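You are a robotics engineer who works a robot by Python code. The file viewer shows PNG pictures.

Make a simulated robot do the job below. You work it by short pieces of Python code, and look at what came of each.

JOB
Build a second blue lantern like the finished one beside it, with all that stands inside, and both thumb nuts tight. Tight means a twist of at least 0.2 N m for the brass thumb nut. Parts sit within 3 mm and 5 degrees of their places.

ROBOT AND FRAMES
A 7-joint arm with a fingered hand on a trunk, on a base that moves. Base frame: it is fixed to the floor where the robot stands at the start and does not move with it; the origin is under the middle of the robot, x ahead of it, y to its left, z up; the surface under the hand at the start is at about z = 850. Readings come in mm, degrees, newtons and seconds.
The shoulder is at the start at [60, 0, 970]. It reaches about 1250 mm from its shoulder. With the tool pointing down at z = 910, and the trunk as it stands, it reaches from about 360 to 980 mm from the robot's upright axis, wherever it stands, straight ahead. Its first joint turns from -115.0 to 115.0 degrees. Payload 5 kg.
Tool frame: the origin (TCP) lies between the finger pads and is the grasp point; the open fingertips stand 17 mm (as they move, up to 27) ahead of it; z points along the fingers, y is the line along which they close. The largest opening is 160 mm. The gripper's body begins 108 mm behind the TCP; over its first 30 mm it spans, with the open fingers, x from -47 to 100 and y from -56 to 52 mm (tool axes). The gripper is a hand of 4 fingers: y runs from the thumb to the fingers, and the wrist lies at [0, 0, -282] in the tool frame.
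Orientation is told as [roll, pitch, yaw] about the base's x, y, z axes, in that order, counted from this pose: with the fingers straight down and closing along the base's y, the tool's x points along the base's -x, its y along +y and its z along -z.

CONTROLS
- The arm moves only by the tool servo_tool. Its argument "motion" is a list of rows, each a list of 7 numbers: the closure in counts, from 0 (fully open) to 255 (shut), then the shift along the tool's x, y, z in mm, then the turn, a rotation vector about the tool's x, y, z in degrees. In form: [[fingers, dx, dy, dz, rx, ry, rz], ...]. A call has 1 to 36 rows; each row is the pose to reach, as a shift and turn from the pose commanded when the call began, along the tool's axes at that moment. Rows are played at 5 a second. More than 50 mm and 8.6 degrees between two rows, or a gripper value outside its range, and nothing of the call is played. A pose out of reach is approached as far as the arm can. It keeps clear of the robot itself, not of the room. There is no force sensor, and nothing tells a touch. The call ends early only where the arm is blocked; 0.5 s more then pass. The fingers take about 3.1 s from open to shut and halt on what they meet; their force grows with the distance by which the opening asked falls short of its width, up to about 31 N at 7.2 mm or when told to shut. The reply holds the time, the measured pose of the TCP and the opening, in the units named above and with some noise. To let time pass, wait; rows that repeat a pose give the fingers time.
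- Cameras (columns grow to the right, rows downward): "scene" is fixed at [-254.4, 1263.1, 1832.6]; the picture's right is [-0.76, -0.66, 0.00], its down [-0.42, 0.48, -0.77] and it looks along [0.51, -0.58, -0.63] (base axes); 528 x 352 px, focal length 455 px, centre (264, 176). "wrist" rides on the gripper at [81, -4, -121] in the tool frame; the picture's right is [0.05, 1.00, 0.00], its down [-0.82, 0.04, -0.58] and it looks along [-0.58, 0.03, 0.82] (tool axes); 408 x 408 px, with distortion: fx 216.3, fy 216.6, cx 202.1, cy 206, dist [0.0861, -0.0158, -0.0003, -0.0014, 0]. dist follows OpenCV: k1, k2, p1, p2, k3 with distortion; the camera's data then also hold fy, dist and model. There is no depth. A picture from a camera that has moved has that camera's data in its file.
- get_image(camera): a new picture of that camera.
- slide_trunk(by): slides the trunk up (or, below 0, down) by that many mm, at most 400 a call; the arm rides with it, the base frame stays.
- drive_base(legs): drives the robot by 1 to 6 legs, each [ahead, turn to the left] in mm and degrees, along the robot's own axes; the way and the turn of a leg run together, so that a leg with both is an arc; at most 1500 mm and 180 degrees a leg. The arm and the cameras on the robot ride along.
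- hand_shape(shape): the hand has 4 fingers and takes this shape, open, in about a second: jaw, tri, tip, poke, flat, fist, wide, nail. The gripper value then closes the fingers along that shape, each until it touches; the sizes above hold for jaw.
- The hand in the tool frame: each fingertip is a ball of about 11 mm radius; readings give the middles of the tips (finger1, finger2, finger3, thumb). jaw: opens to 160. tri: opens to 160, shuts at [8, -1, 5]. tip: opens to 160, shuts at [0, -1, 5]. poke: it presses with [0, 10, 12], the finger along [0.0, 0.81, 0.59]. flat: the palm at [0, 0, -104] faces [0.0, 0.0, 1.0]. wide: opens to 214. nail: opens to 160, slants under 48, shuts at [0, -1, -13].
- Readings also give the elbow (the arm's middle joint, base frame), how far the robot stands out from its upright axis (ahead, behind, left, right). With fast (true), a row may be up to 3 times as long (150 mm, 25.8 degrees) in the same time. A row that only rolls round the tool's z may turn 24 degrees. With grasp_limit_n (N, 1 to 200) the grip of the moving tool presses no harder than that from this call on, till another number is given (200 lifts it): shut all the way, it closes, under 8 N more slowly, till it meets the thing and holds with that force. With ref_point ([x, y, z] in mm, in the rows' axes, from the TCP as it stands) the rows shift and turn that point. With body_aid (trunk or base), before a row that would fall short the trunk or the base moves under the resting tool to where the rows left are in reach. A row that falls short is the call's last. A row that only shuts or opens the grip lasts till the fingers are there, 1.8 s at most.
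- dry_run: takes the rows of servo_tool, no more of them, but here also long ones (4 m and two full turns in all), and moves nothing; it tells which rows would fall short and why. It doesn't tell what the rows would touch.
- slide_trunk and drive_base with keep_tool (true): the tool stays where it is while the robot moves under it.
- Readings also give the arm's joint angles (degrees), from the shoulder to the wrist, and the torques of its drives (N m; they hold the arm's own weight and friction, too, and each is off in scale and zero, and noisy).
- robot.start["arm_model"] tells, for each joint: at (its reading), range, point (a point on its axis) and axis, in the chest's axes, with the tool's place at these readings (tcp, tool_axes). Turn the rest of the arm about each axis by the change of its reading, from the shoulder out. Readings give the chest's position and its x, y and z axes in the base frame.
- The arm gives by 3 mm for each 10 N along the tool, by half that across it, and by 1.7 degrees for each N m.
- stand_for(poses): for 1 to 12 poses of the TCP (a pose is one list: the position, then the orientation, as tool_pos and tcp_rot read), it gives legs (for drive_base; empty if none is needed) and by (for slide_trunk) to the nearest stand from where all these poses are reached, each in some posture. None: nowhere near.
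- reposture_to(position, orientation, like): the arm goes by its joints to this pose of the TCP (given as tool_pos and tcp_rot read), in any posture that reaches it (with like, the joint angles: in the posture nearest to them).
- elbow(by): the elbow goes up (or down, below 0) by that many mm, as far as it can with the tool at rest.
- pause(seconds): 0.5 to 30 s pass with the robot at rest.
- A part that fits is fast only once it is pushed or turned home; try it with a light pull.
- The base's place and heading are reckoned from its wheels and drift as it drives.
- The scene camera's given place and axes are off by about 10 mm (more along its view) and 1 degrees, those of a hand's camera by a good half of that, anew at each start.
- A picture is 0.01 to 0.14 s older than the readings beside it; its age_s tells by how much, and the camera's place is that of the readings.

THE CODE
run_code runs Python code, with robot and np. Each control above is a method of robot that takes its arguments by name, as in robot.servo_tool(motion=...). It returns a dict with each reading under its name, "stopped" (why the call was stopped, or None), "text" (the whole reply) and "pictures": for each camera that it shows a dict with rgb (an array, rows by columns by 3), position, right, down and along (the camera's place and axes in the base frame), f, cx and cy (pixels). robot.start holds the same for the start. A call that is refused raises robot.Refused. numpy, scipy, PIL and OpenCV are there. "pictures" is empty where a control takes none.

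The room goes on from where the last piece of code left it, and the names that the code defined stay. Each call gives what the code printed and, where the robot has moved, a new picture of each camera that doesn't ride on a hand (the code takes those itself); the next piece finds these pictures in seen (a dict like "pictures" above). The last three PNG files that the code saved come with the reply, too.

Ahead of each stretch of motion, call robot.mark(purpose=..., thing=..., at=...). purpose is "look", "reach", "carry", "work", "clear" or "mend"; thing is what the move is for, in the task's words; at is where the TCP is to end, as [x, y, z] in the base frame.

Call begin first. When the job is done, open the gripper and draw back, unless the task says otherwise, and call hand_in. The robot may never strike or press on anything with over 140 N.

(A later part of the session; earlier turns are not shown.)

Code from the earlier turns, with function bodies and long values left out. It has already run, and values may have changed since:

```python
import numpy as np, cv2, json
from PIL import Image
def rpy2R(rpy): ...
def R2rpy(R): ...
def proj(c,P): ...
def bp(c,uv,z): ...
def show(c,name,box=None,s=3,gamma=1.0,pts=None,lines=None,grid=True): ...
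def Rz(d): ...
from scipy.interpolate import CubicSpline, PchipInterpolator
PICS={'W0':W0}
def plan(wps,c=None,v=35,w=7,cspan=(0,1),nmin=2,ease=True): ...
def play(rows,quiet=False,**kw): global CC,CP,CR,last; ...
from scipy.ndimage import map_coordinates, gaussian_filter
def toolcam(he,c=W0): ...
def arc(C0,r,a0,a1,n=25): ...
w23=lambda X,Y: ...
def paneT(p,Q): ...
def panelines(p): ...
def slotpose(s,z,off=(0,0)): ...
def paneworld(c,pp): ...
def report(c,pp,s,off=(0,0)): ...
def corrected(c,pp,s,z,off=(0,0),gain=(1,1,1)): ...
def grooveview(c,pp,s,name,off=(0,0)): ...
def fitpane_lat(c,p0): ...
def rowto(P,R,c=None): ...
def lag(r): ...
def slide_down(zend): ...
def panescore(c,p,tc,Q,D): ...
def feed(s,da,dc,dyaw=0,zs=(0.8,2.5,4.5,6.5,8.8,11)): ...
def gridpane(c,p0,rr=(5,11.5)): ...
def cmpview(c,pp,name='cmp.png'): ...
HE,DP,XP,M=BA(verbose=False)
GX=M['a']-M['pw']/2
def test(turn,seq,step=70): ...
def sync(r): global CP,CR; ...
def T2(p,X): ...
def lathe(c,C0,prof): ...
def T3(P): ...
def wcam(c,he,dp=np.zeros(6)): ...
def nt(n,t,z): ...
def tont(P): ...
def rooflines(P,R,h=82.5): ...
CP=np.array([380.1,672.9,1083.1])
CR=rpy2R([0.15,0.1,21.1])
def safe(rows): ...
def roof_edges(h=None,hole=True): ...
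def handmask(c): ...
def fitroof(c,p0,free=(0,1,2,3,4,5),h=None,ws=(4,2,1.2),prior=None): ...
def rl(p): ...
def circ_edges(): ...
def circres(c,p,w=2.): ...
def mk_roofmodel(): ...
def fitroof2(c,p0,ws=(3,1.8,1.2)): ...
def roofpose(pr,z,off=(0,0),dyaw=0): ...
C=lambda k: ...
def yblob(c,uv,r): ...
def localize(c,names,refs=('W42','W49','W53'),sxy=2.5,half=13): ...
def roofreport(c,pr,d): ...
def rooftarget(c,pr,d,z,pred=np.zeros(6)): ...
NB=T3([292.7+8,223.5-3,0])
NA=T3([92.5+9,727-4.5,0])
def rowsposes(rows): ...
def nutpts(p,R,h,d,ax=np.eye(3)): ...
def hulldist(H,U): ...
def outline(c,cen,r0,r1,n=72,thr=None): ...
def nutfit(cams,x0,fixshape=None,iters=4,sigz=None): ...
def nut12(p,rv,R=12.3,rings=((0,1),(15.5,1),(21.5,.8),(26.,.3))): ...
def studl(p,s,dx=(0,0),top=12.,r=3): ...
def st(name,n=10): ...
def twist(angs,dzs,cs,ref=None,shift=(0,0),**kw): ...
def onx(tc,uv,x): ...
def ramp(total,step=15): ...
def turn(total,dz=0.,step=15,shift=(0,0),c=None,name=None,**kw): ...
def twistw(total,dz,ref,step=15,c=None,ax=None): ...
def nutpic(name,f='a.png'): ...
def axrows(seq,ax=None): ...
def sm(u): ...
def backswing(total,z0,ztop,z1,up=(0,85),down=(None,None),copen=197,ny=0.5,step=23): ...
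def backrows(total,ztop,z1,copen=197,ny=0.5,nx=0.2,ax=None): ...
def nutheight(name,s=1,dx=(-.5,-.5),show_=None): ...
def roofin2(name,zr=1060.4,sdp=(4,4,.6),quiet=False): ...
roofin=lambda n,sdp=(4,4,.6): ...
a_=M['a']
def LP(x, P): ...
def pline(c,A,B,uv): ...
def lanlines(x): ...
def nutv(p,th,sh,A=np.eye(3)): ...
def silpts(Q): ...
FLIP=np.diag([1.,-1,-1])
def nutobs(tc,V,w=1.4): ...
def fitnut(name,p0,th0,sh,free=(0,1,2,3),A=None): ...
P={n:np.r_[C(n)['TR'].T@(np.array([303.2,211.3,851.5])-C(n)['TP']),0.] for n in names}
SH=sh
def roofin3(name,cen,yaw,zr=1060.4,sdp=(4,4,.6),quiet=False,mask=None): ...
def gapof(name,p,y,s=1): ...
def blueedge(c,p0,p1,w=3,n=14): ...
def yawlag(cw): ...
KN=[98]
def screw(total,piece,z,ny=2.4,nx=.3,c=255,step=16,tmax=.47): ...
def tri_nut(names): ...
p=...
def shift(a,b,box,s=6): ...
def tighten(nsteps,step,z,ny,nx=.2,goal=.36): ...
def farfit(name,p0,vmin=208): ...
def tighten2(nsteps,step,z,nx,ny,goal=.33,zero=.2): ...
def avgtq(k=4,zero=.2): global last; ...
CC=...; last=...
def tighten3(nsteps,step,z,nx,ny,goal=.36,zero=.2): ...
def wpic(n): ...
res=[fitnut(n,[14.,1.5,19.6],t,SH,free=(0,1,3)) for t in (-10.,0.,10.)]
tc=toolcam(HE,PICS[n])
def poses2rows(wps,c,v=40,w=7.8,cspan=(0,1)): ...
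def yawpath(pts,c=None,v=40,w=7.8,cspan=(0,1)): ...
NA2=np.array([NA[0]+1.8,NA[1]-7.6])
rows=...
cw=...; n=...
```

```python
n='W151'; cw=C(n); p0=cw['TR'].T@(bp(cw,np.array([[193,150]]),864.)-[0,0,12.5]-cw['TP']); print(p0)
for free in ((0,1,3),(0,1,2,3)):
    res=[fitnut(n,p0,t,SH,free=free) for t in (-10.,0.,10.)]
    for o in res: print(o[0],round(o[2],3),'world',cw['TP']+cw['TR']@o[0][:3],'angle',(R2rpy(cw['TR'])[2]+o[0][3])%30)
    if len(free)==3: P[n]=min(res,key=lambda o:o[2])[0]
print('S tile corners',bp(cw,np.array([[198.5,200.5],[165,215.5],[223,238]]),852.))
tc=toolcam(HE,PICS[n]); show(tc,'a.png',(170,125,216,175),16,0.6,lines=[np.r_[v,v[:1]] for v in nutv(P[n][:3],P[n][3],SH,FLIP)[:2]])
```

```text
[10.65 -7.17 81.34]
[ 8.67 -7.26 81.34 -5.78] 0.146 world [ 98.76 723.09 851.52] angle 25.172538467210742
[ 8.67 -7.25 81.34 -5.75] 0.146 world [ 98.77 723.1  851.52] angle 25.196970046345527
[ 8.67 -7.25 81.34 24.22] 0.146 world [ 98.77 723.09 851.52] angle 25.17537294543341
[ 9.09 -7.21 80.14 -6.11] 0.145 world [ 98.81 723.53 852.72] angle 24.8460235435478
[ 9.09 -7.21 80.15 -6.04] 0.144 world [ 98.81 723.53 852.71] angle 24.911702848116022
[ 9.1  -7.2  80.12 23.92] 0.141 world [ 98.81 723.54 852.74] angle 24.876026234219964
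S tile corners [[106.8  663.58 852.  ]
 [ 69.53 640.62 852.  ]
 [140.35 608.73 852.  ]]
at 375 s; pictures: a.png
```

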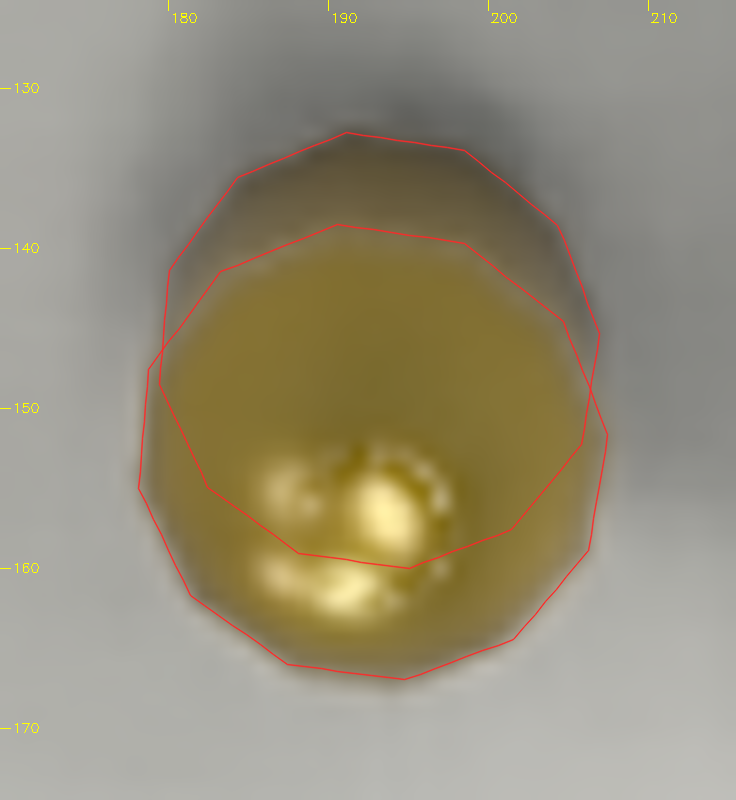

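```python
R=rpy2R([0,0,-65]); Pn=np.array([98.8,723.3-.5,872.4])+R@np.array([0,0.8,0])
robot.mark(purpose='reach',thing='second brass thumb nut',at=[float(x) for x in Pn])
rows=yawpath([(Pn[0]+.5,Pn[1]-.5,900,-20),(Pn[0],Pn[1],Pn[2],-24)],c=196,v=20,w=7,cspan=(0,.6))
if safe(rows):
    r=play(rows); n='W152'; cw=st(n); p0=cw['TR'].T@(np.array([98.8,723.3,852.])-cw['TP'])
    for free in ((0,1,3),(0,1,2,3)):
        o=min((fitnut(n,p0,t,SH,free=free) for t in (-8.,0.,8.)),key=lambda o:o[2]); print(o[0],round(o[2],3),'world',cw['TP']+cw['TR']@o[0][:3])
        if len(free)==3: P[n]=o[0]
    tc=toolcam(HE,PICS[n]); show(tc,'a.png',(150,140,270,250),9,0.7,lines=[np.r_[v,v[:1]] for v in nutv(P[n][:3],P[n][3],SH,FLIP)[:2]])
```

```text
7 every row is in reach
t 377.1 cmd [ 99.53 723.14 872.4 ] [ -0.   0. -65.] 196.0 | meas [100.9, 724.1, 872.5] [-0.2, -0.3, -65.2] open 37.3  
  tips [[30.1, 28.9, 6.8], [0.0, 28.8, 6.0], [-29.5, 29.4, 6.3], [0.1, -30.7, 4.1]] 
  q [-74.0, 47.1, -25.5, 88.7, 24.3, 50.0, 38.0] tau [-1.35, -40.24, -4.81, -13.05, 0.14, 0.07, 0.18]
   W152 TP [100.35 723.87 871.69] err tool [0.32 1.06 0.71] rot [ -0.09  -0.25 -65.14]
[ 1.87 -1.2  19.7  -1.16] 0.153 world [ 98.47 724.97 851.99]
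[ 2.08 -1.21 19.29 -1.65] 0.168 world [ 98.38 725.17 852.39]
at 377 s; pictures: scene, a.png
```

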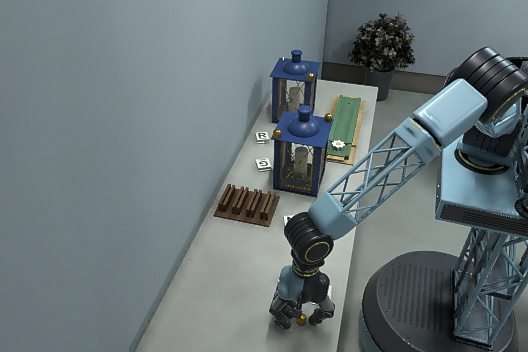

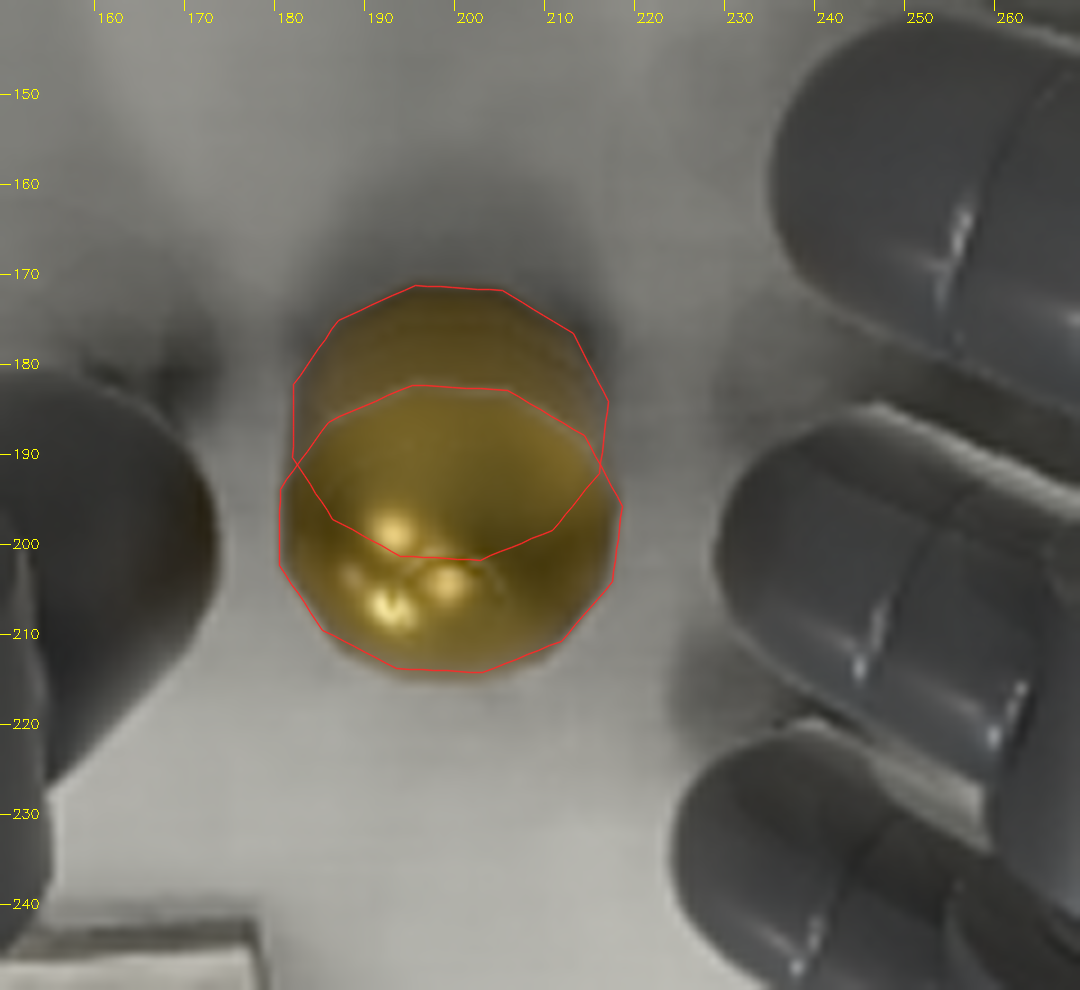

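```python
r=play([[200,1.4,0,0.6,0,0,0]]+[[228,1.4,0,0.6,0,0,0]]*7); n='W153'; cw=st(n)
o=fitnut(n,[0.3,.8,852*0+cw['TP'][2]-852.2],0.,SH,free=(0,1,3)); print(o[0],o[2]); P[n]=o[0]
tc=toolcam(HE,PICS[n]); show(tc,'a.png',(165,155,245,230),11,0.7,lines=[np.r_[v,v[:1]] for v in nutv(P[n][:3],P[n][3],SH,FLIP)[:2]])
# wall and far stud
LC=np.array([710.2,-18.8]); LY=26.2
SF=np.r_[LC,0]+Rz(LY)@np.array([GX,-GX,1072.6]); print('far stud',SF,tont(SF))
for m,uvs in (('W144',[(50,115),(53,170),(57.5,115),(58.5,170)]),('W137',[(53,130),(56,200),(62.5,130),(62,200)]),('W91',[(405,63),(320,168),(398,78),(322,176)]),('W84',[(406,124),(335,168)])):
    print(m,np.round(tont(bp(C(m),np.array(uvs,float),852.))[:,:2],1).tolist())
```

```text
t 380.0 cmd [ 98.93 724.41 871.8 ] [ -0.   0. -65.] 228 | meas [100.3, 724.5, 870.4] [-0.1, -0.3, -65.2] open 18.2  
  tips [[29.8, 15.5, 4.6], [0.2, 22.0, 7.1], [-30.2, 15.2, 5.2], [0.2, -22.2, 4.3]] 
  q [-74.0, 47.3, -25.5, 88.5, 24.3, 50.0, 38.1] tau [-2.25, -40.87, -5.01, -13.6, 0.16, 0.32, 0.14]
   W153 TP [100.34 724.14 870.5 ] err tool [-0.84  1.16  1.3 ] rot [ -0.11  -0.26 -65.18]
[-0.31  1.97 18.3   3.33] 0.32489243113690236
far stud [ 799.47  -49.19 1072.6 ] [ 699.02 -391.55 1072.6 ]
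W144 [[781.1, -144.4], [777.2, -41.5], [770.4, -149.0], [768.2, -45.2]]
W137 [[780.4, -129.8], [772.1, 19.4], [766.5, -136.0], [761.3, 15.0]]
W91 [[768.2, -77.5], [774.1, -233.4], [775.1, -92.3], [788.0, -243.8]]
W84 [[771.9, -42.6], [770.9, -145.5]]
at 380 s; pictures: scene, a.png
```

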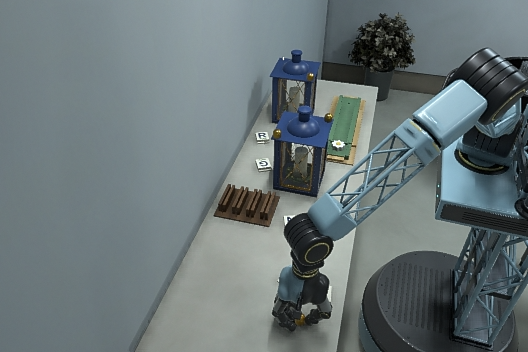

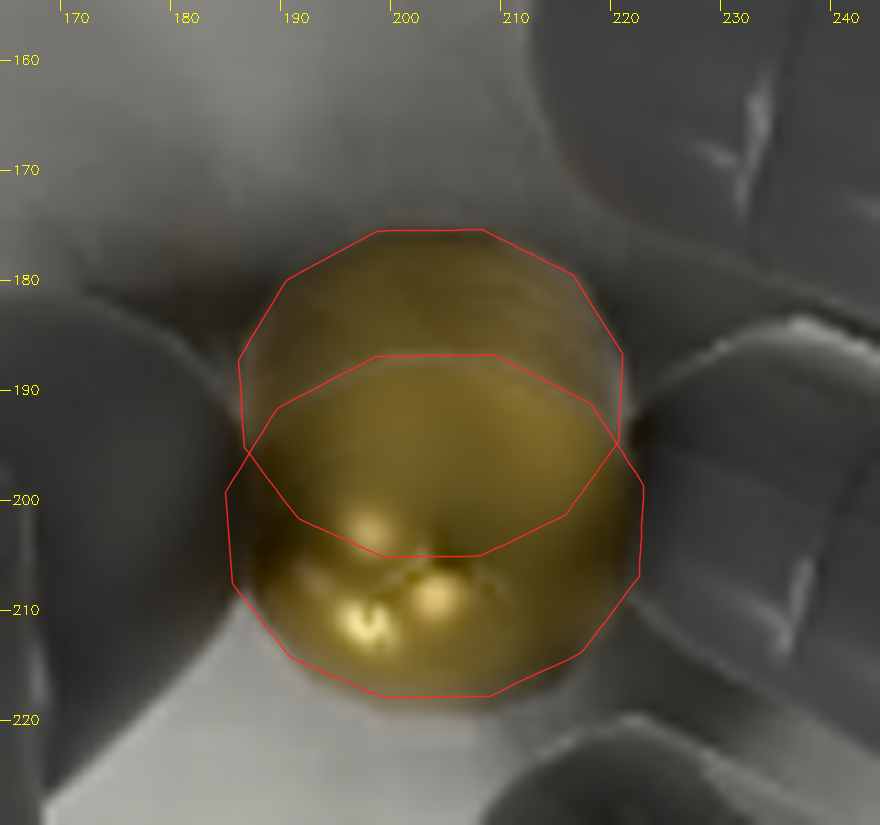

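```python
robot.mark(purpose='carry',thing='second brass thumb nut',at=[float(SF[0]),float(SF[1]),1083])
r=play([[228,0,0,-2,0,0,0],[228,0,0,-8,0,0,0],[228,0,0,-17,0,0,0],[228,0,0,-26,0,0,0],[228,0,0,-31,0,0,0]]); n='W154'; cw=st(n)
print(shift('W153','W154',(190,180,218,214)))
show(toolcam(HE,PICS[n]),'a.png',(165,155,245,230),9,0.7)
rows=yawpath([(120,700,975,-8),(275,500,1135,-40),(430,290,1195,-72),(620,100,1195,-108),(765,-25,1175,-130),(SF[0]-3,SF[1]+1,1140,-133),(SF[0]-2,SF[1]+.5,1121,-133)],v=38)
for P_,R_ in rowsposes(rows)[12:]: print(np.round(P_),np.round(R2rpy(R_)[2]),end=' | ')
print(robot.dry_run(motion=rows)['text'][:900])
```

```text
t 381.6 cmd [ 98.93 724.41 902.8 ] [ -0.   0. -65.] 228 | meas [101.5, 724.9, 901.9] [-0.2, -0.3, -65.2] open 17.3  
  tips [[30.0, 17.3, 5.7], [0.2, 22.0, 7.1], [-30.3, 17.5, 6.4], [0.3, -22.4, 4.6]] 
  q [-74.9, 45.4, -27.0, 88.1, 24.0, 52.7, 38.3] tau [-1.92, -39.15, -5.13, -14.7, 0.05, 0.19, 0.23]
   W154 TP [ 99.98 724.27 901.95] err tool [-0.57  0.9   0.85] rot [ -0.19  -0.27 -65.14]
[-1.83 -0.33  0.81]
[ 310.  452. 1155.] -18.0 | [ 330.  423. 1166.] -13.0 | [ 351.  394. 1176.] -9.0 | [ 372.  364. 1185.] -5.0 | [ 394.  335. 1191.] -0.0 | [ 417.  306. 1194.] 4.0 | [ 441.  278. 1195.] 9.0 | [ 466.  250. 1195.] 14.0 | [ 491.  223. 1195.] 19.0 | [ 517.  197. 1195.] 24.0 | [ 544.  171. 1195.] 29.0 | [ 571.  146. 1195.] 34.0 | [ 598.  120. 1195.] 39.0 | [ 625.   95. 1195.] 44.0 | [ 653.   70. 1194.] 48.0 | [ 680.   46. 1192.] 53.0 | [ 708.   21. 1188.] 57.0 | [ 737.   -2. 1183.] 61.0 | [ 765.  -25. 1175.] 65.0 | [ 790.  -43. 1155.] 67.0 | [ 797.  -49. 1130.] 68.0 | [ 797.  -49. 1121.] 68.0 | every row is in reach
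fingertips at the last pose, as now bent (base frame): [[770.0, -70.0, 1115.0], [777.0, -40.0, 1114.0], [793.0, -14.0, 1115.0], [819.0, -57.0, 1116.0]]
at 382 s; pictures: scene, a.png
```

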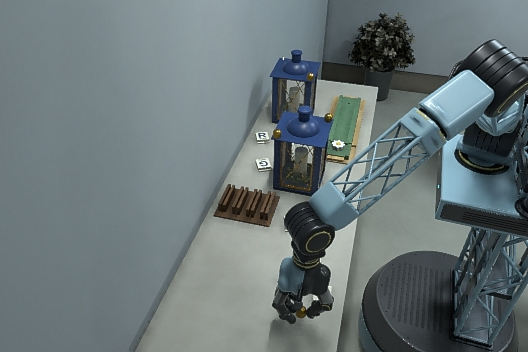

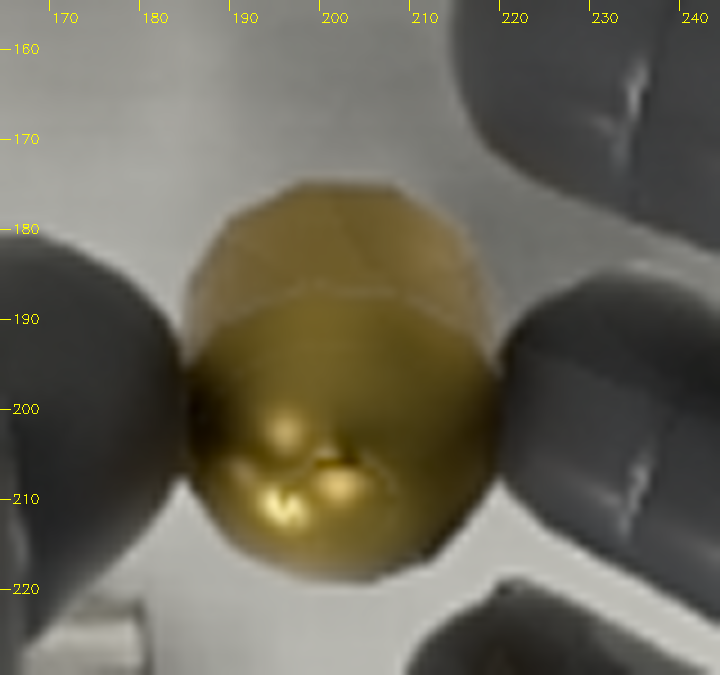

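```python
if safe(rows):
    r=play(rows); n='W155'; cw=st(n)
    show(cw,'a.png',None,2.5,0.8,pts=[SF,SF-[0,0,12]],lines=[[nt(770,-600,852),nt(770,-100,852)],[nt(783,-600,852),nt(783,-100,852)]]); show(cw,'b.png',(170,145,235,225),12,0.7,pts=[SF,SF-[0,0,12]])
```

```text
34 every row is in reach
t 388.9 cmd [ 797.47  -48.69 1121.  ] [ 0. -0. 68.] 228.0 | meas [799.3, -50.6, 1118.2] [-0.1, 0.2, 67.7] open 17.8  
  tips [[30.9, 16.3, 6.7], [0.2, 22.0, 7.1], [-29.9, 16.2, 4.6], [0.4, -21.6, 4.7]] 
  q [11.8, 44.2, -28.4, 60.2, 19.5, 79.8, -171.1] tau [-2.72, -43.08, -4.91, -16.68, -0.13, 0.11, 0.22]
   W155 TP [ 798.41  -51.23 1117.66] err tool [ 2.   -1.82  3.34] rot [-0.05  0.1  67.71]
at 389 s; pictures: scene, a.png, b.png
```

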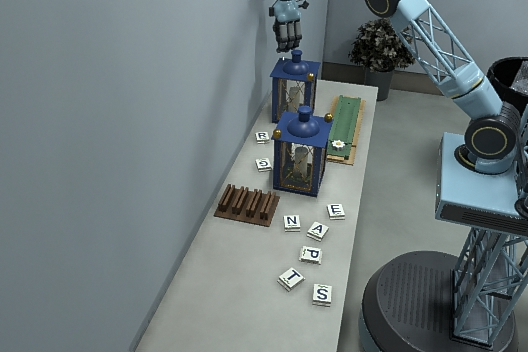

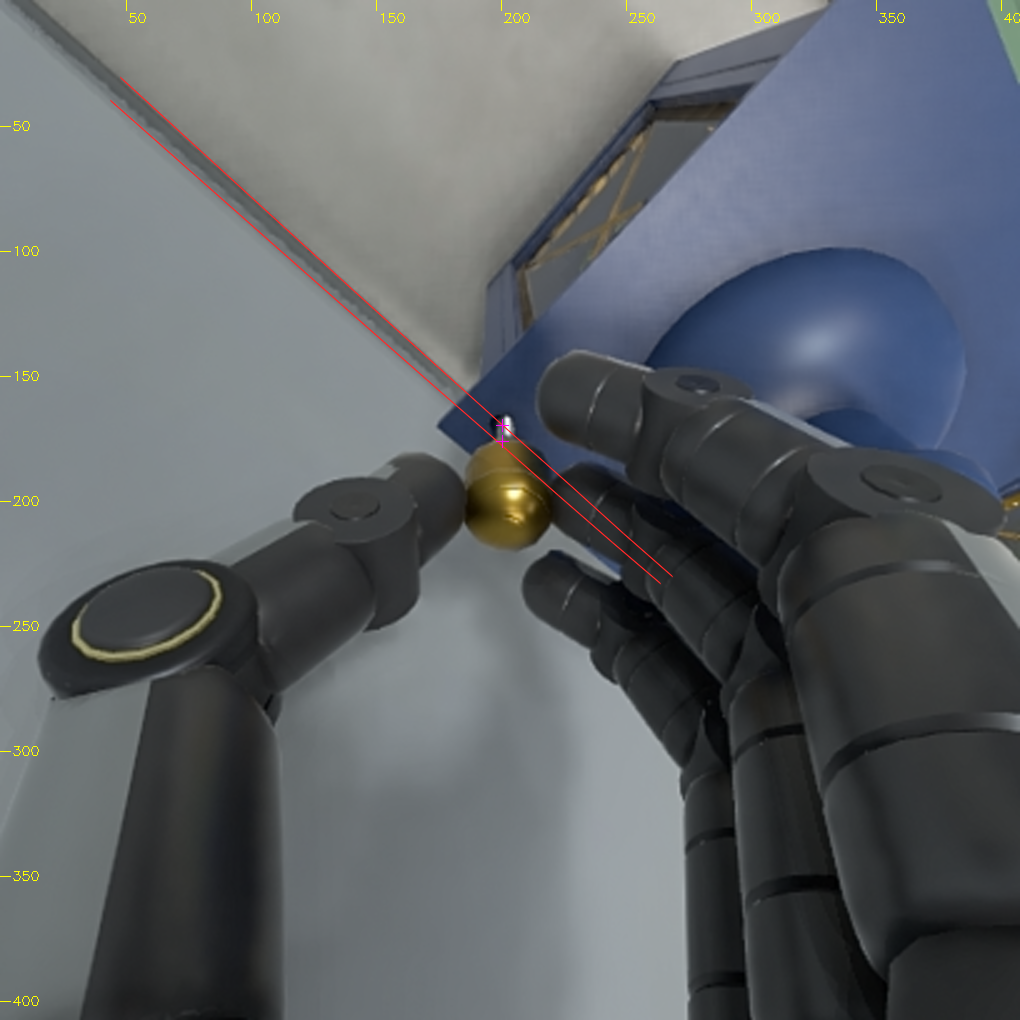

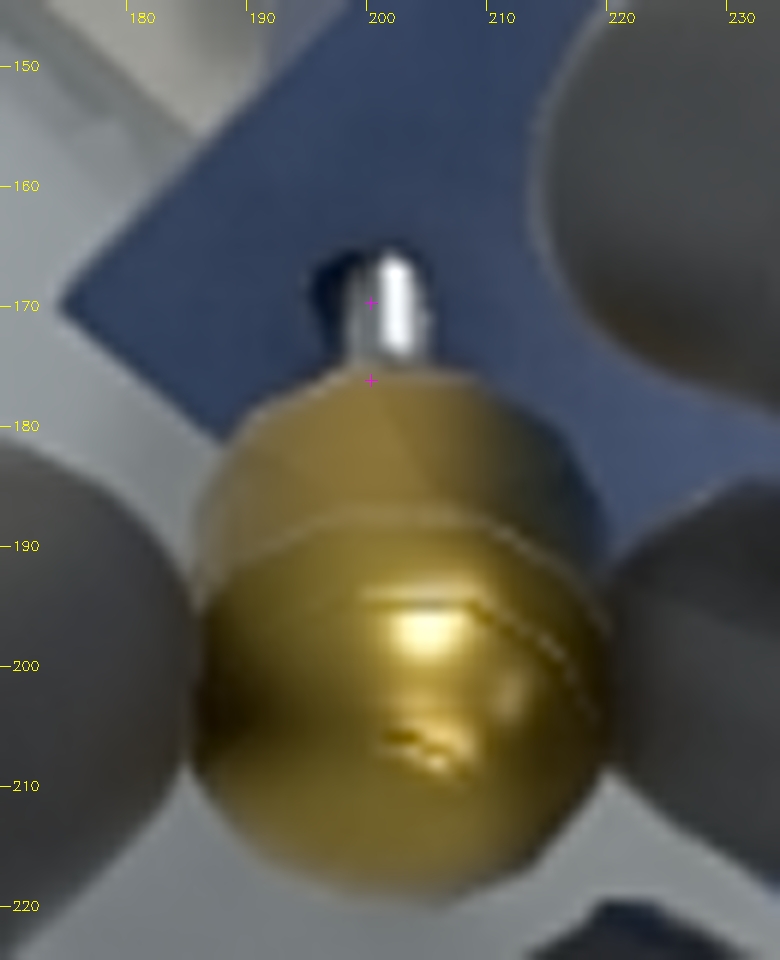

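```python
import matplotlib
for m,ts in (('W155',(-260,-200)),('W84',(-130,-70)),('W144',(-140,-60)),('W103',(-330,-250)),('W110',(-330,-250)),('S144',(-100,60))):
    c=PICS[m] if m[0]=='S' else C(m); ns=np.arange(755,815,1.5); prof=[]
    for n_ in ns:
        q=proj(c,np.array([nt(n_,t,852) for t in np.linspace(*ts,20)])); prof.append(map_coordinates(c['rgb'].mean(2),[q[:,1],q[:,0]],order=1,mode='nearest').mean())
    cp=tont(c['position']); print(m,'slope %.2f'%((775-cp[0])/(cp[2]-852)),dict(zip(ns[::2].astype(int).tolist(),np.round(prof[::2]).astype(int).tolist())))
tc=toolcam(HE,PICS['W155'])
for z in (56.5,57.3,58.1): print('hole edge',bp(tc,np.array([[200.6,165.2]]),z),'stud',bp(tc,np.array([[201.75,171.5]]),z-5))
o=fitnut('W155',[-0.2,1,18.3],0.,SH,free=(0,1,3)); print(o[0],o[2]); print(bp(tc,np.array([[202.7,175.]]),18.3),bp(tc,np.array([[185.3,190],[220.2,191]]),18.3))
p,Pw,rw=roofin3('W155',LC,LY); print(paneT(p,np.array([[-GX,-GX,0.]])))
```

```text
Traceback (most recent call last):
  File "code168", line 2, in <module>
    import matplotlib
ModuleNotFoundError: No module named 'matplotlib'
at 389 s; pictures: none, as the robot has not moved
```

```python
for m,ts in (('W155',(-260,-200)),('W84',(-130,-70)),('W144',(-140,-60)),('W103',(-330,-250)),('W110',(-330,-250)),('S144',(-100,60))):
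    c=PICS[m] if m[0]=='S' else C(m); ns=np.arange(755,815,1.5); prof=[]
    for n_ in ns:
        q=proj(c,np.array([nt(n_,t,852) for t in np.linspace(*ts,20)])); prof.append(map_coordinates(c['rgb'].mean(2),[q[:,1],q[:,0]],order=1,mode='nearest').mean())
    cp=tont(c['position']); print(m,'slope %.2f'%((775-cp[0])/(cp[2]-852)),dict(zip(ns[::2].astype(int).tolist(),np.round(prof[::2]).astype(int).tolist())))
tc=toolcam(HE,PICS['W155'])
for z in (56.5,57.3,58.1): print('hole edge',bp(tc,np.array([[200.6,165.2]]),z),'stud',bp(tc,np.array([[201.75,171.5]]),z-5))
o=fitnut('W155',[-0.2,1,18.3],0.,SH,free=(0,1,3)); print(o[0],o[2]); print(bp(tc,np.array([[202.7,175.]]),18.3),bp(tc,np.array([[185.3,190],[220.2,191]]),18.3))
p,Pw,rw=roofin3('W155',LC,LY); print(paneT(p,np.array([[-GX,-GX,0.]])))
```

```text
W155 slope 0.35 {755: 21, 758: 23, 761: 27, 764: 28, 767: 30, 770: 31, 773: 32, 776: 31, 779: 29, 782: 27, 785: 25, 788: 22, 791: 21, 794: 22, 797: 23, 800: 24, 803: 29, 806: 47, 809: 67, 812: 67}
W84 slope 0.83 {755: 145, 758: 144, 761: 143, 764: 140, 767: 138, 770: 113, 773: 82, 776: 88, 779: 90, 782: 96, 785: 99, 788: 107, 791: 115, 794: 120, 797: 120, 800: 121, 803: 121, 806: 121, 809: 121, 812: 121}
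W144 slope 0.48 {755: 133, 758: 132, 761: 130, 764: 126, 767: 115, 770: 91, 773: 91, 776: 87, 779: 90, 782: 102, 785: 110, 788: 112, 791: 112, 794: 113, 797: 113, 800: 114, 803: 114, 806: 115, 809: 115, 812: 115}
W103 slope 0.83 {755: 28, 758: 29, 761: 28, 764: 28, 767: 28, 770: 29, 773: 28, 776: 28, 779: 28, 782: 27, 785: 27, 788: 26, 791: 26, 794: 25, 797: 24, 800: 23, 803: 24, 806: 24, 809: 24, 812: 24}
W110 slope 0.83 {755: 29, 758: 30, 761: 31, 764: 31, 767: 31, 770: 31, 773: 31, 776: 31, 779: 31, 782: 31, 785: 30, 788: 29, 791: 28, 794: 27, 797: 26, 800: 25, 803: 25, 806: 25, 809: 26, 812: 26}
S144 slope 0.46 {755: 140, 758: 114, 761: 102, 764: 103, 767: 105, 770: 107, 773: 111, 776: 118, 779: 126, 782: 130, 785: 131, 788: 132, 791: 133, 794: 134, 797: 135, 800: 135, 803: 136, 806: 136, 809: 136, 812: 137}
hole edge [ 2.15 -0.2  56.5 ] stud [-1.26  0.9  51.5 ]
hole edge [ 1.79 -0.18 57.3 ] stud [-1.65  0.92 52.3 ]
hole edge [ 1.42 -0.16 58.1 ] stud [-2.05  0.94 53.1 ]
[-0.48  1.09 18.3   4.08] 0.20644752589801385
[12.46  0.65 18.3 ] [[ -0.03 -11.32  18.3 ]
 [  0.13  13.93  18.3 ]]
W155 roof world [ 710.2   -18.53 1060.75] [-0.01 -0.   26.41] n [ 5  7  2 35] med px 0.12
[[-2.98 -0.04 56.89]]
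at 389 s; pictures: none, as the robot has not moved
```

```python
cw=C('W155'); show(cw,'a.png',(180,95,225,180),12,.6)
for uv in ((194.3,114.6),):
    b=bp(cw,np.array([uv]),853.); stud=b+Rz(LY)@np.array([GX-a_,a_-GX,0]); stud[2]=1060.5; print(stud,cw['TR'].T@(stud-cw['TP']))
print(onx(toolcam(HE,PICS['W89']),[(383,196),(41,250)],43),onx(toolcam(HE,PICS['W89']),[(41,250)],14),onx(toolcam(HE,PICS['W155']),[(361,193)],43))
```

```text
[ 798.72  -47.31 1060.5 ] [-3.84  1.25 57.15]
[[ 43.    58.63 -52.91]
 [ 43.   -37.52 -80.63]] [[ 14.   -62.89 -53.76]] [[ 43.    52.51 -51.34]]
at 389 s; pictures: a.png
```

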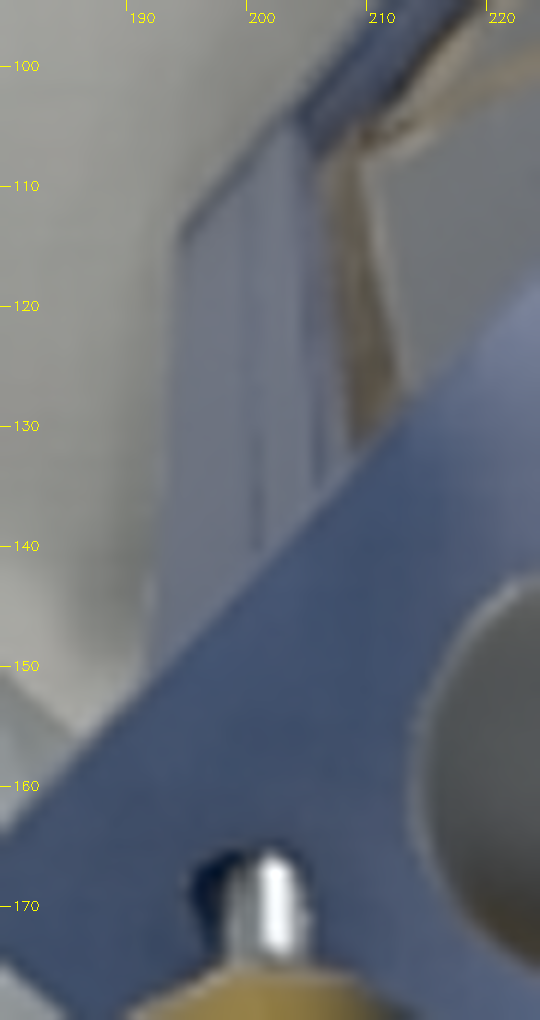

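```python
d=np.array([-1.3,0.6,22.5])
rows=[[228,d[0]*a,d[1]*a,d[2]*b,0,0,2.*a] for a,b in ((.4,.15),(.85,.45),(1,.75),(1,.93),(1,1))]
if safe(rows):
    r=play(rows); n='W156'; cw=st(n); p,Pw,rw=roofin3(n,LC,LY); print('hole',paneT(p,np.array([[-GX,-GX,0.]])))
    tc=toolcam(HE,PICS[n]); show(tc,'a.png',(165,150,230,215),15,0.6,lines=[paneT(p,arc([-GX,-GX,0],4.5,0,360))])
    print(np.round(PICS[n]['rgb'].mean(2)[167:177,193:210]).astype(int))
```

```text
5 every row is in reach
t 390.4 cmd [ 797.41  -47.26 1098.5 ] [ 0. -0. 66.] 228 | meas [796.5, -49.0, 1097.2] [-0.2, 0.2, 65.9] open 17.8  
  tips [[29.4, 17.0, 5.4], [0.2, 22.0, 7.1], [-29.7, 16.5, 5.7], [0.1, -23.1, 5.1]] 
  q [11.2, 44.4, -28.3, 62.6, 19.7, 77.3, -169.5] tau [-2.29, -43.12, -4.5, -16.69, 0.02, 0.18, 0.2]
   W156 TP [ 796.62  -48.25 1097.28] err tool [1.23 0.32 1.22] rot [-0.19  0.22 65.99]
W156 roof world [ 709.57  -20.03 1060.39] [ 0.   -0.   26.34] n [ 0 15  0 26] med px 0.24
hole [[ 0.69 -2.77 36.91]]
[[ 32  32  31  31  31  31  29  29  28  28  26  27  28  28  28  28  28]
 [ 32  32  32  31  31  30  30  29  28  27  25  26  27  27  27  28  27]
 [ 32  32  31  31  31  30  30  29  27  26  26  26  27  27  27  27  27]
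 [ 31  31  30  30  30  29  29  28  27  25  25  24  26  26  26  25  24]
 [ 29  30  29  28  28  25  24  23  24  23  23  23  25  25  25  24  23]
 [ 31  32  31  19  29  25  56  30  20  24  24  24  24  24  23  23  22]
 [ 28  17  10  26  36  81 211 121  32  20  23  23  23  24  22  21  20]
 [ 11   8  12  39  47 103 246 209  73  22  23  24  24  23  21  19  18]
 [ 10   8  14  43  53  95 196 167  79  52  48  42  37  33  27  22  16]
 [  8  10  27  47  70  60  67  61  51  52  45  42  38  35  31  26  26]]
at 390 s; pictures: scene, a.png
```

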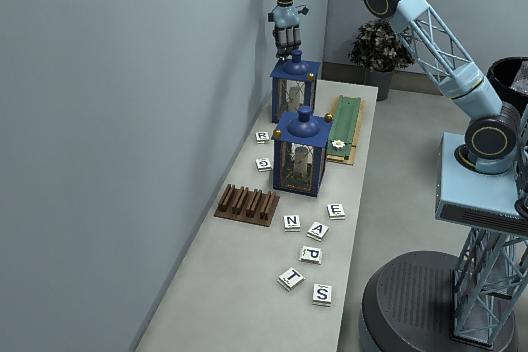

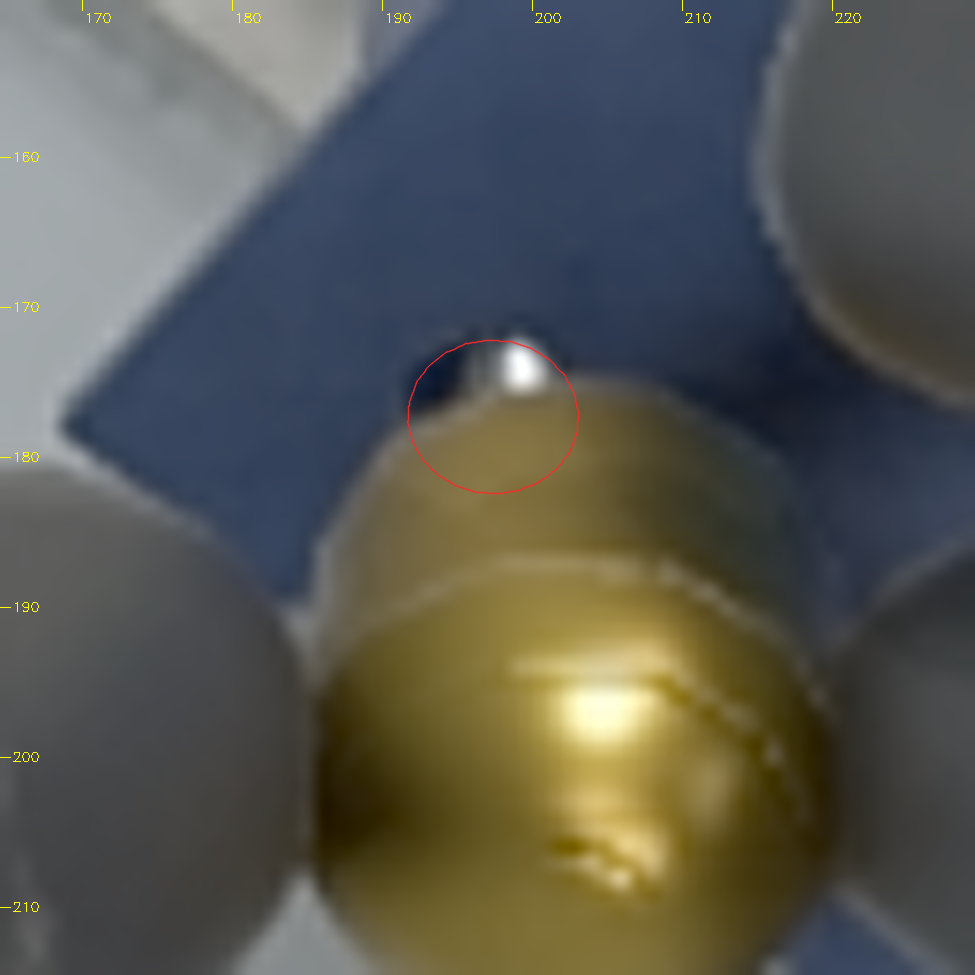

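```python
r=play([[228,0.7,-1.6,1.5,0,0,0],[228,1.0,-2.2,3.6,0,0,0]]); n='W157'; cw=st(n); p,Pw,rw=roofin3(n,LC,LY); print('hole',paneT(p,np.array([[-GX,-GX,0.]])))
print('corner shift',shift('W156',n,(162,160,186,180)))
tc=toolcam(HE,PICS[n]); show(tc,'a.png',(160,150,230,215),14,0.6,lines=[paneT(p,arc([-GX,-GX,0],4.5,0,360))])
```

```text
t 391.2 cmd [ 799.01  -49.07 1094.9 ] [ 0. -0. 66.] 228 | meas [798.8, -48.8, 1094.4] [-0.2, 0.1, 65.9] open 17.8  
  tips [[29.4, 17.0, 5.4], [0.2, 22.0, 7.1], [-29.7, 16.5, 5.7], [0.1, -23.1, 5.1]] 
  q [11.5, 44.7, -28.2, 62.3, 19.7, 77.2, -169.6] tau [-2.52, -42.55, -4.13, -16.59, 0.09, 0.14, 0.15]
   W157 TP [ 798.67  -49.36 1094.51] err tool [0.4  0.19 0.39] rot [-0.18  0.19 65.92]
W157 roof world [ 709.94  -18.55 1060.4 ] [ 0.   -0.   26.36] n [ 0 12  0 30] med px 0.16
hole [[-0.98 -0.19 34.11]]
corner shift [4.67 1.33 0.98]
at 391 s; pictures: scene, a.png
```

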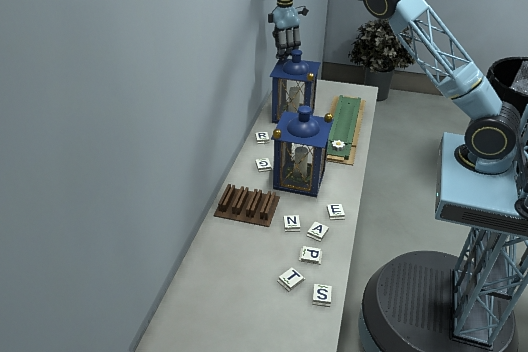

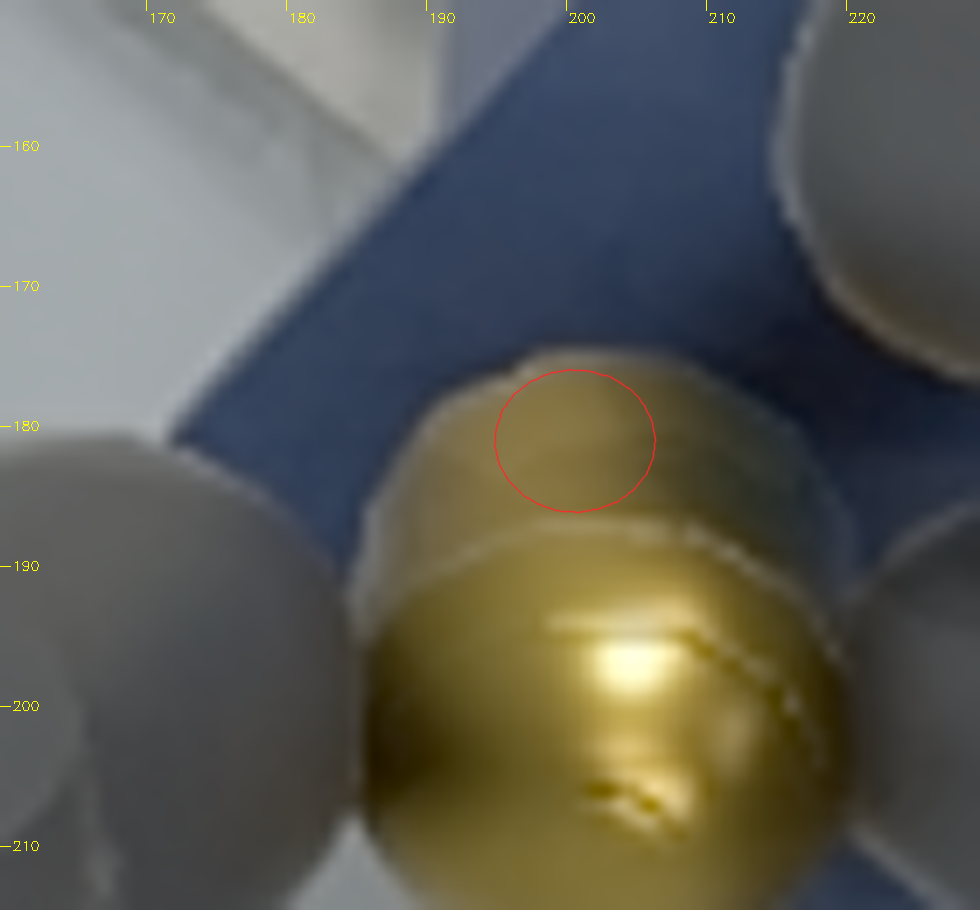

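```python
r=play([[228,-.1,-.1,1.5,0,0,0],[228,-.3,-.2,3.5,0,0,0],[228,-.3,-.2,5.5,0,0,0],[228,-.3,-.2,7.5,0,0,0],[228,-.3,-.2,9.5,0,0,0],[228,-.3,-.2,10.5,0,0,0]]); n='W158'; cw=st(n)
print('nut shift',shift('W157',n,(192,182,214,212)))
if cw['TP'][2]-CP[2]<.4:
    r=play([[228,0,0,1.2,0,0,0],[228,0,0,2.4,0,0,0]]); n='W159'; cw=st(n); print('nut shift',shift('W157',n,(192,182,214,212)))
tc=toolcam(HE,PICS[n]); show(tc,'a.png',(160,150,240,230),12,0.6)
```

```text
t 392.6 cmd [ 799.31  -48.88 1084.4 ] [ 0. -0. 66.] 228 | meas [799.3, -50.8, 1085.4] [-0.2, 0.1, 65.8] open 17.7  
  tips [[29.4, 17.0, 5.4], [0.2, 22.0, 7.1], [-29.7, 16.5, 5.7], [0.1, -23.1, 5.1]] 
  q [11.4, 44.9, -27.9, 63.1, 19.7, 76.1, -169.6] tau [-5.19, -41.68, -1.27, -16.89, 1.03, 0.25, 0.17]
   W158 TP [ 798.8   -50.21 1084.84] err tool [ 1.42 -0.07 -0.44] rot [-0.19  0.14 65.85]
nut shift [-0.5  -1.17  0.95]
at 393 s; pictures: scene, a.png
```

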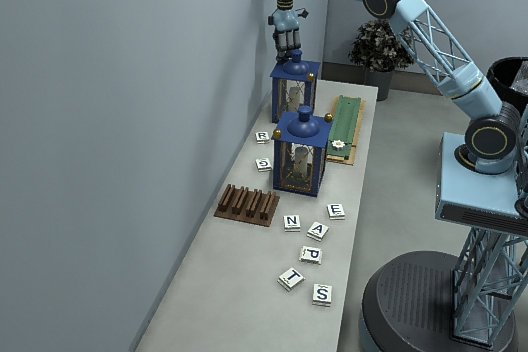

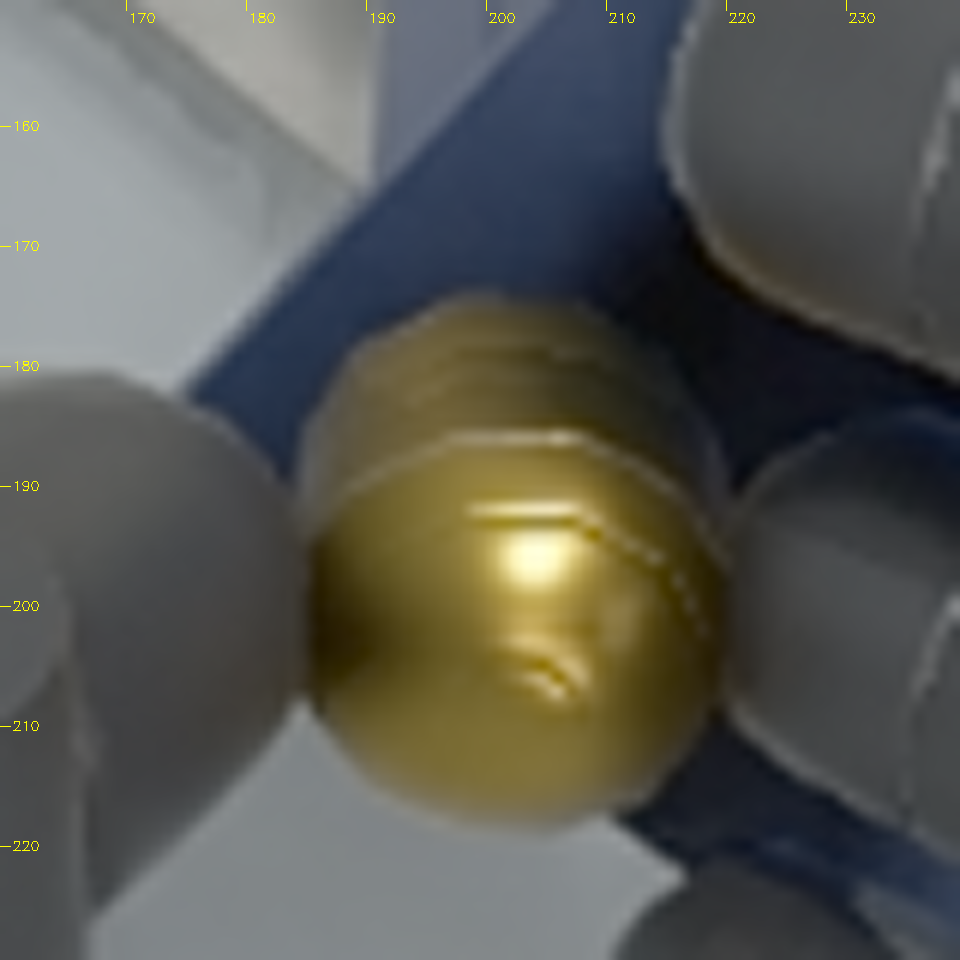

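```python
r=play([[228,1.7,-.1,0,0,0,0],[228,1.8,-.1,1.2,0,0,0],[228,1.8,-.1,2.2,0,0,0]]); n='W159'; cw=st(n); print('nut shift',shift('W157',n,(192,182,214,212)))
p,Pw,rw=roofin3(n,LC,LY); print('hole',paneT(p,np.array([[-GX,-GX,0.]])))
o=fitnut(n,[0.3,1,18.2],0.,SH,free=(0,1,3)); print(o[0],o[2])
tc=toolcam(HE,PICS[n]); show(tc,'a.png',(160,150,240,230),12,0.6)
```

```text
t 393.4 cmd [ 798.67  -50.56 1082.2 ] [ 0. -0. 66.] 228 | meas [799.0, -51.0, 1084.4] [-0.3, 0.1, 66.0] open 17.8  
  tips [[29.4, 17.0, 5.4], [0.4, 22.2, 7.2], [-29.7, 16.5, 5.7], [0.1, -23.1, 5.1]] 
  q [11.5, 44.8, -27.8, 63.5, 19.7, 75.8, -169.7] tau [-3.97, -39.87, -2.48, -13.81, 0.29, 0.62, 0.21]
   W159 TP [ 798.81  -50.95 1083.72] err tool [ 0.3  -0.28 -1.52] rot [-0.31  0.14 65.97]
nut shift [-0.67  0.    0.98]
W159 roof world [ 710.43  -19.6  1060.4 ] [ 0.   0.  26.4] n [ 0  2  0 30] med px 0.08
hole [[-1.63 -0.27 23.32]]
[-0.35  0.48 18.2   1.32] 0.2025364635553757
at 393 s; pictures: scene, a.png
```

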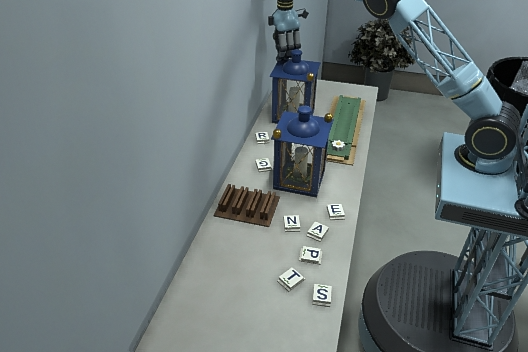

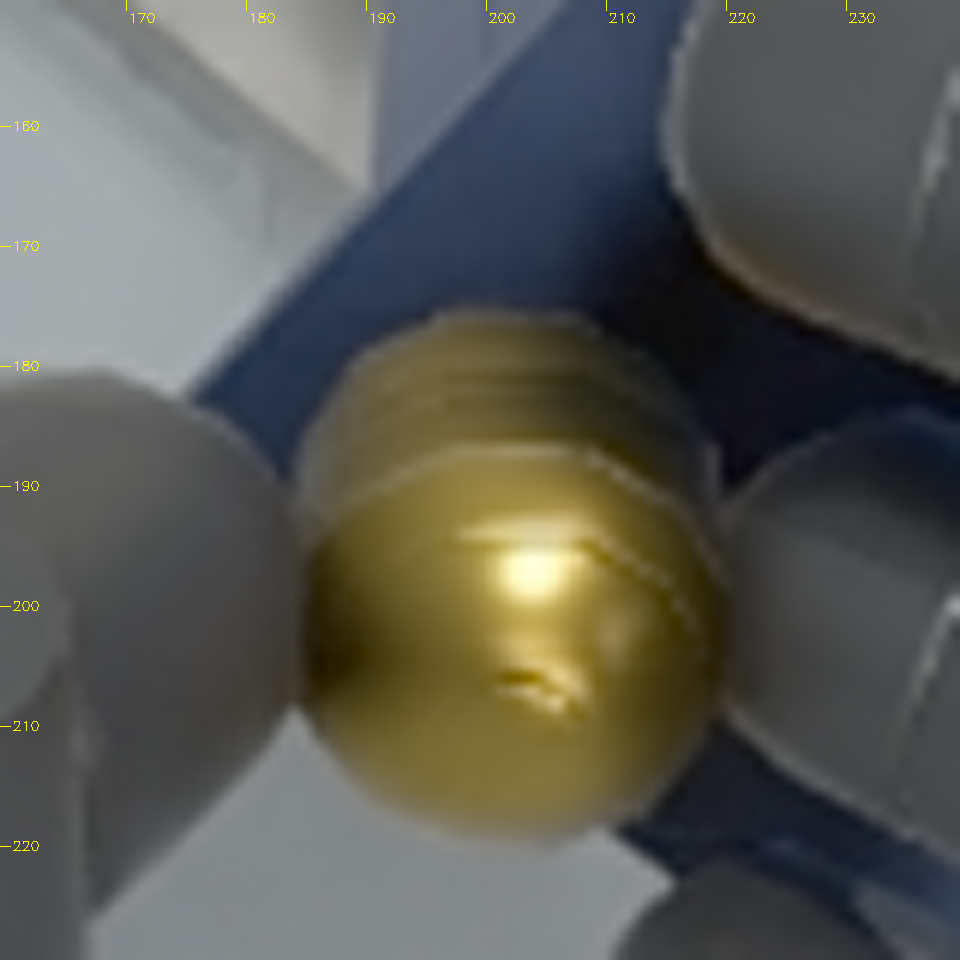

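```python
robot.mark(purpose='work',thing='second brass thumb nut',at=[798,-50,1082])
AX=np.array([798.4,-50.4]); z=1082.3; KN[0]=160
r=play([[255.,0,0,0,0,0,0]]+axrows([(0,z,-.2,ny,255) for ny in (1.2,1.8,2.3)]),quiet=True); print(r['time'],r['fingertips'],r['tool_pos'],r['joint torques'])
if r['fingertips'][0][1]<11:
    d,names=screw(142,71,z,ny=2.8,nx=-.2,step=18,tmax=.42)
    ims=[nutpic(n) for n in names]; Image.fromarray(np.hstack(ims)).save('a.png'); show(C(names[-1]),'b.png',None,2.5,.7)
```

```text
394.9 [[30.1, 9.1, 3.1], [-0.3, 21.9, 6.7], [-30.1, 9.3, 3.6], [0.9, -20.9, 3.3]] [801.2, -50.4, 1083.3] [-2.27, -40.27, -3.26, -15.1, 0.09, 0.51, 0.14]
W160 yaw -5 z 1083.10 err [ 1.1  0.1 -0.8] lag -0.45 tau [-1.24, -41.86, -8.31, -15.17, -0.27, -1.06, 0.21] f2 [24.0, 7.5] th [-18.9, 3.1] f3 7.9 j7 -104.9
W161 yaw -76 z 1083.43 err [ 0.9 -0.5 -1.1] lag -0.39 tau [0.64, -40.64, -13.01, -12.79, -1.11, -0.87, 0.22] f2 [24.0, 7.5] th [-18.9, 4.8] f3 7.9 j7 -39.0
at 398 s; pictures: scene, a.png, b.png
```

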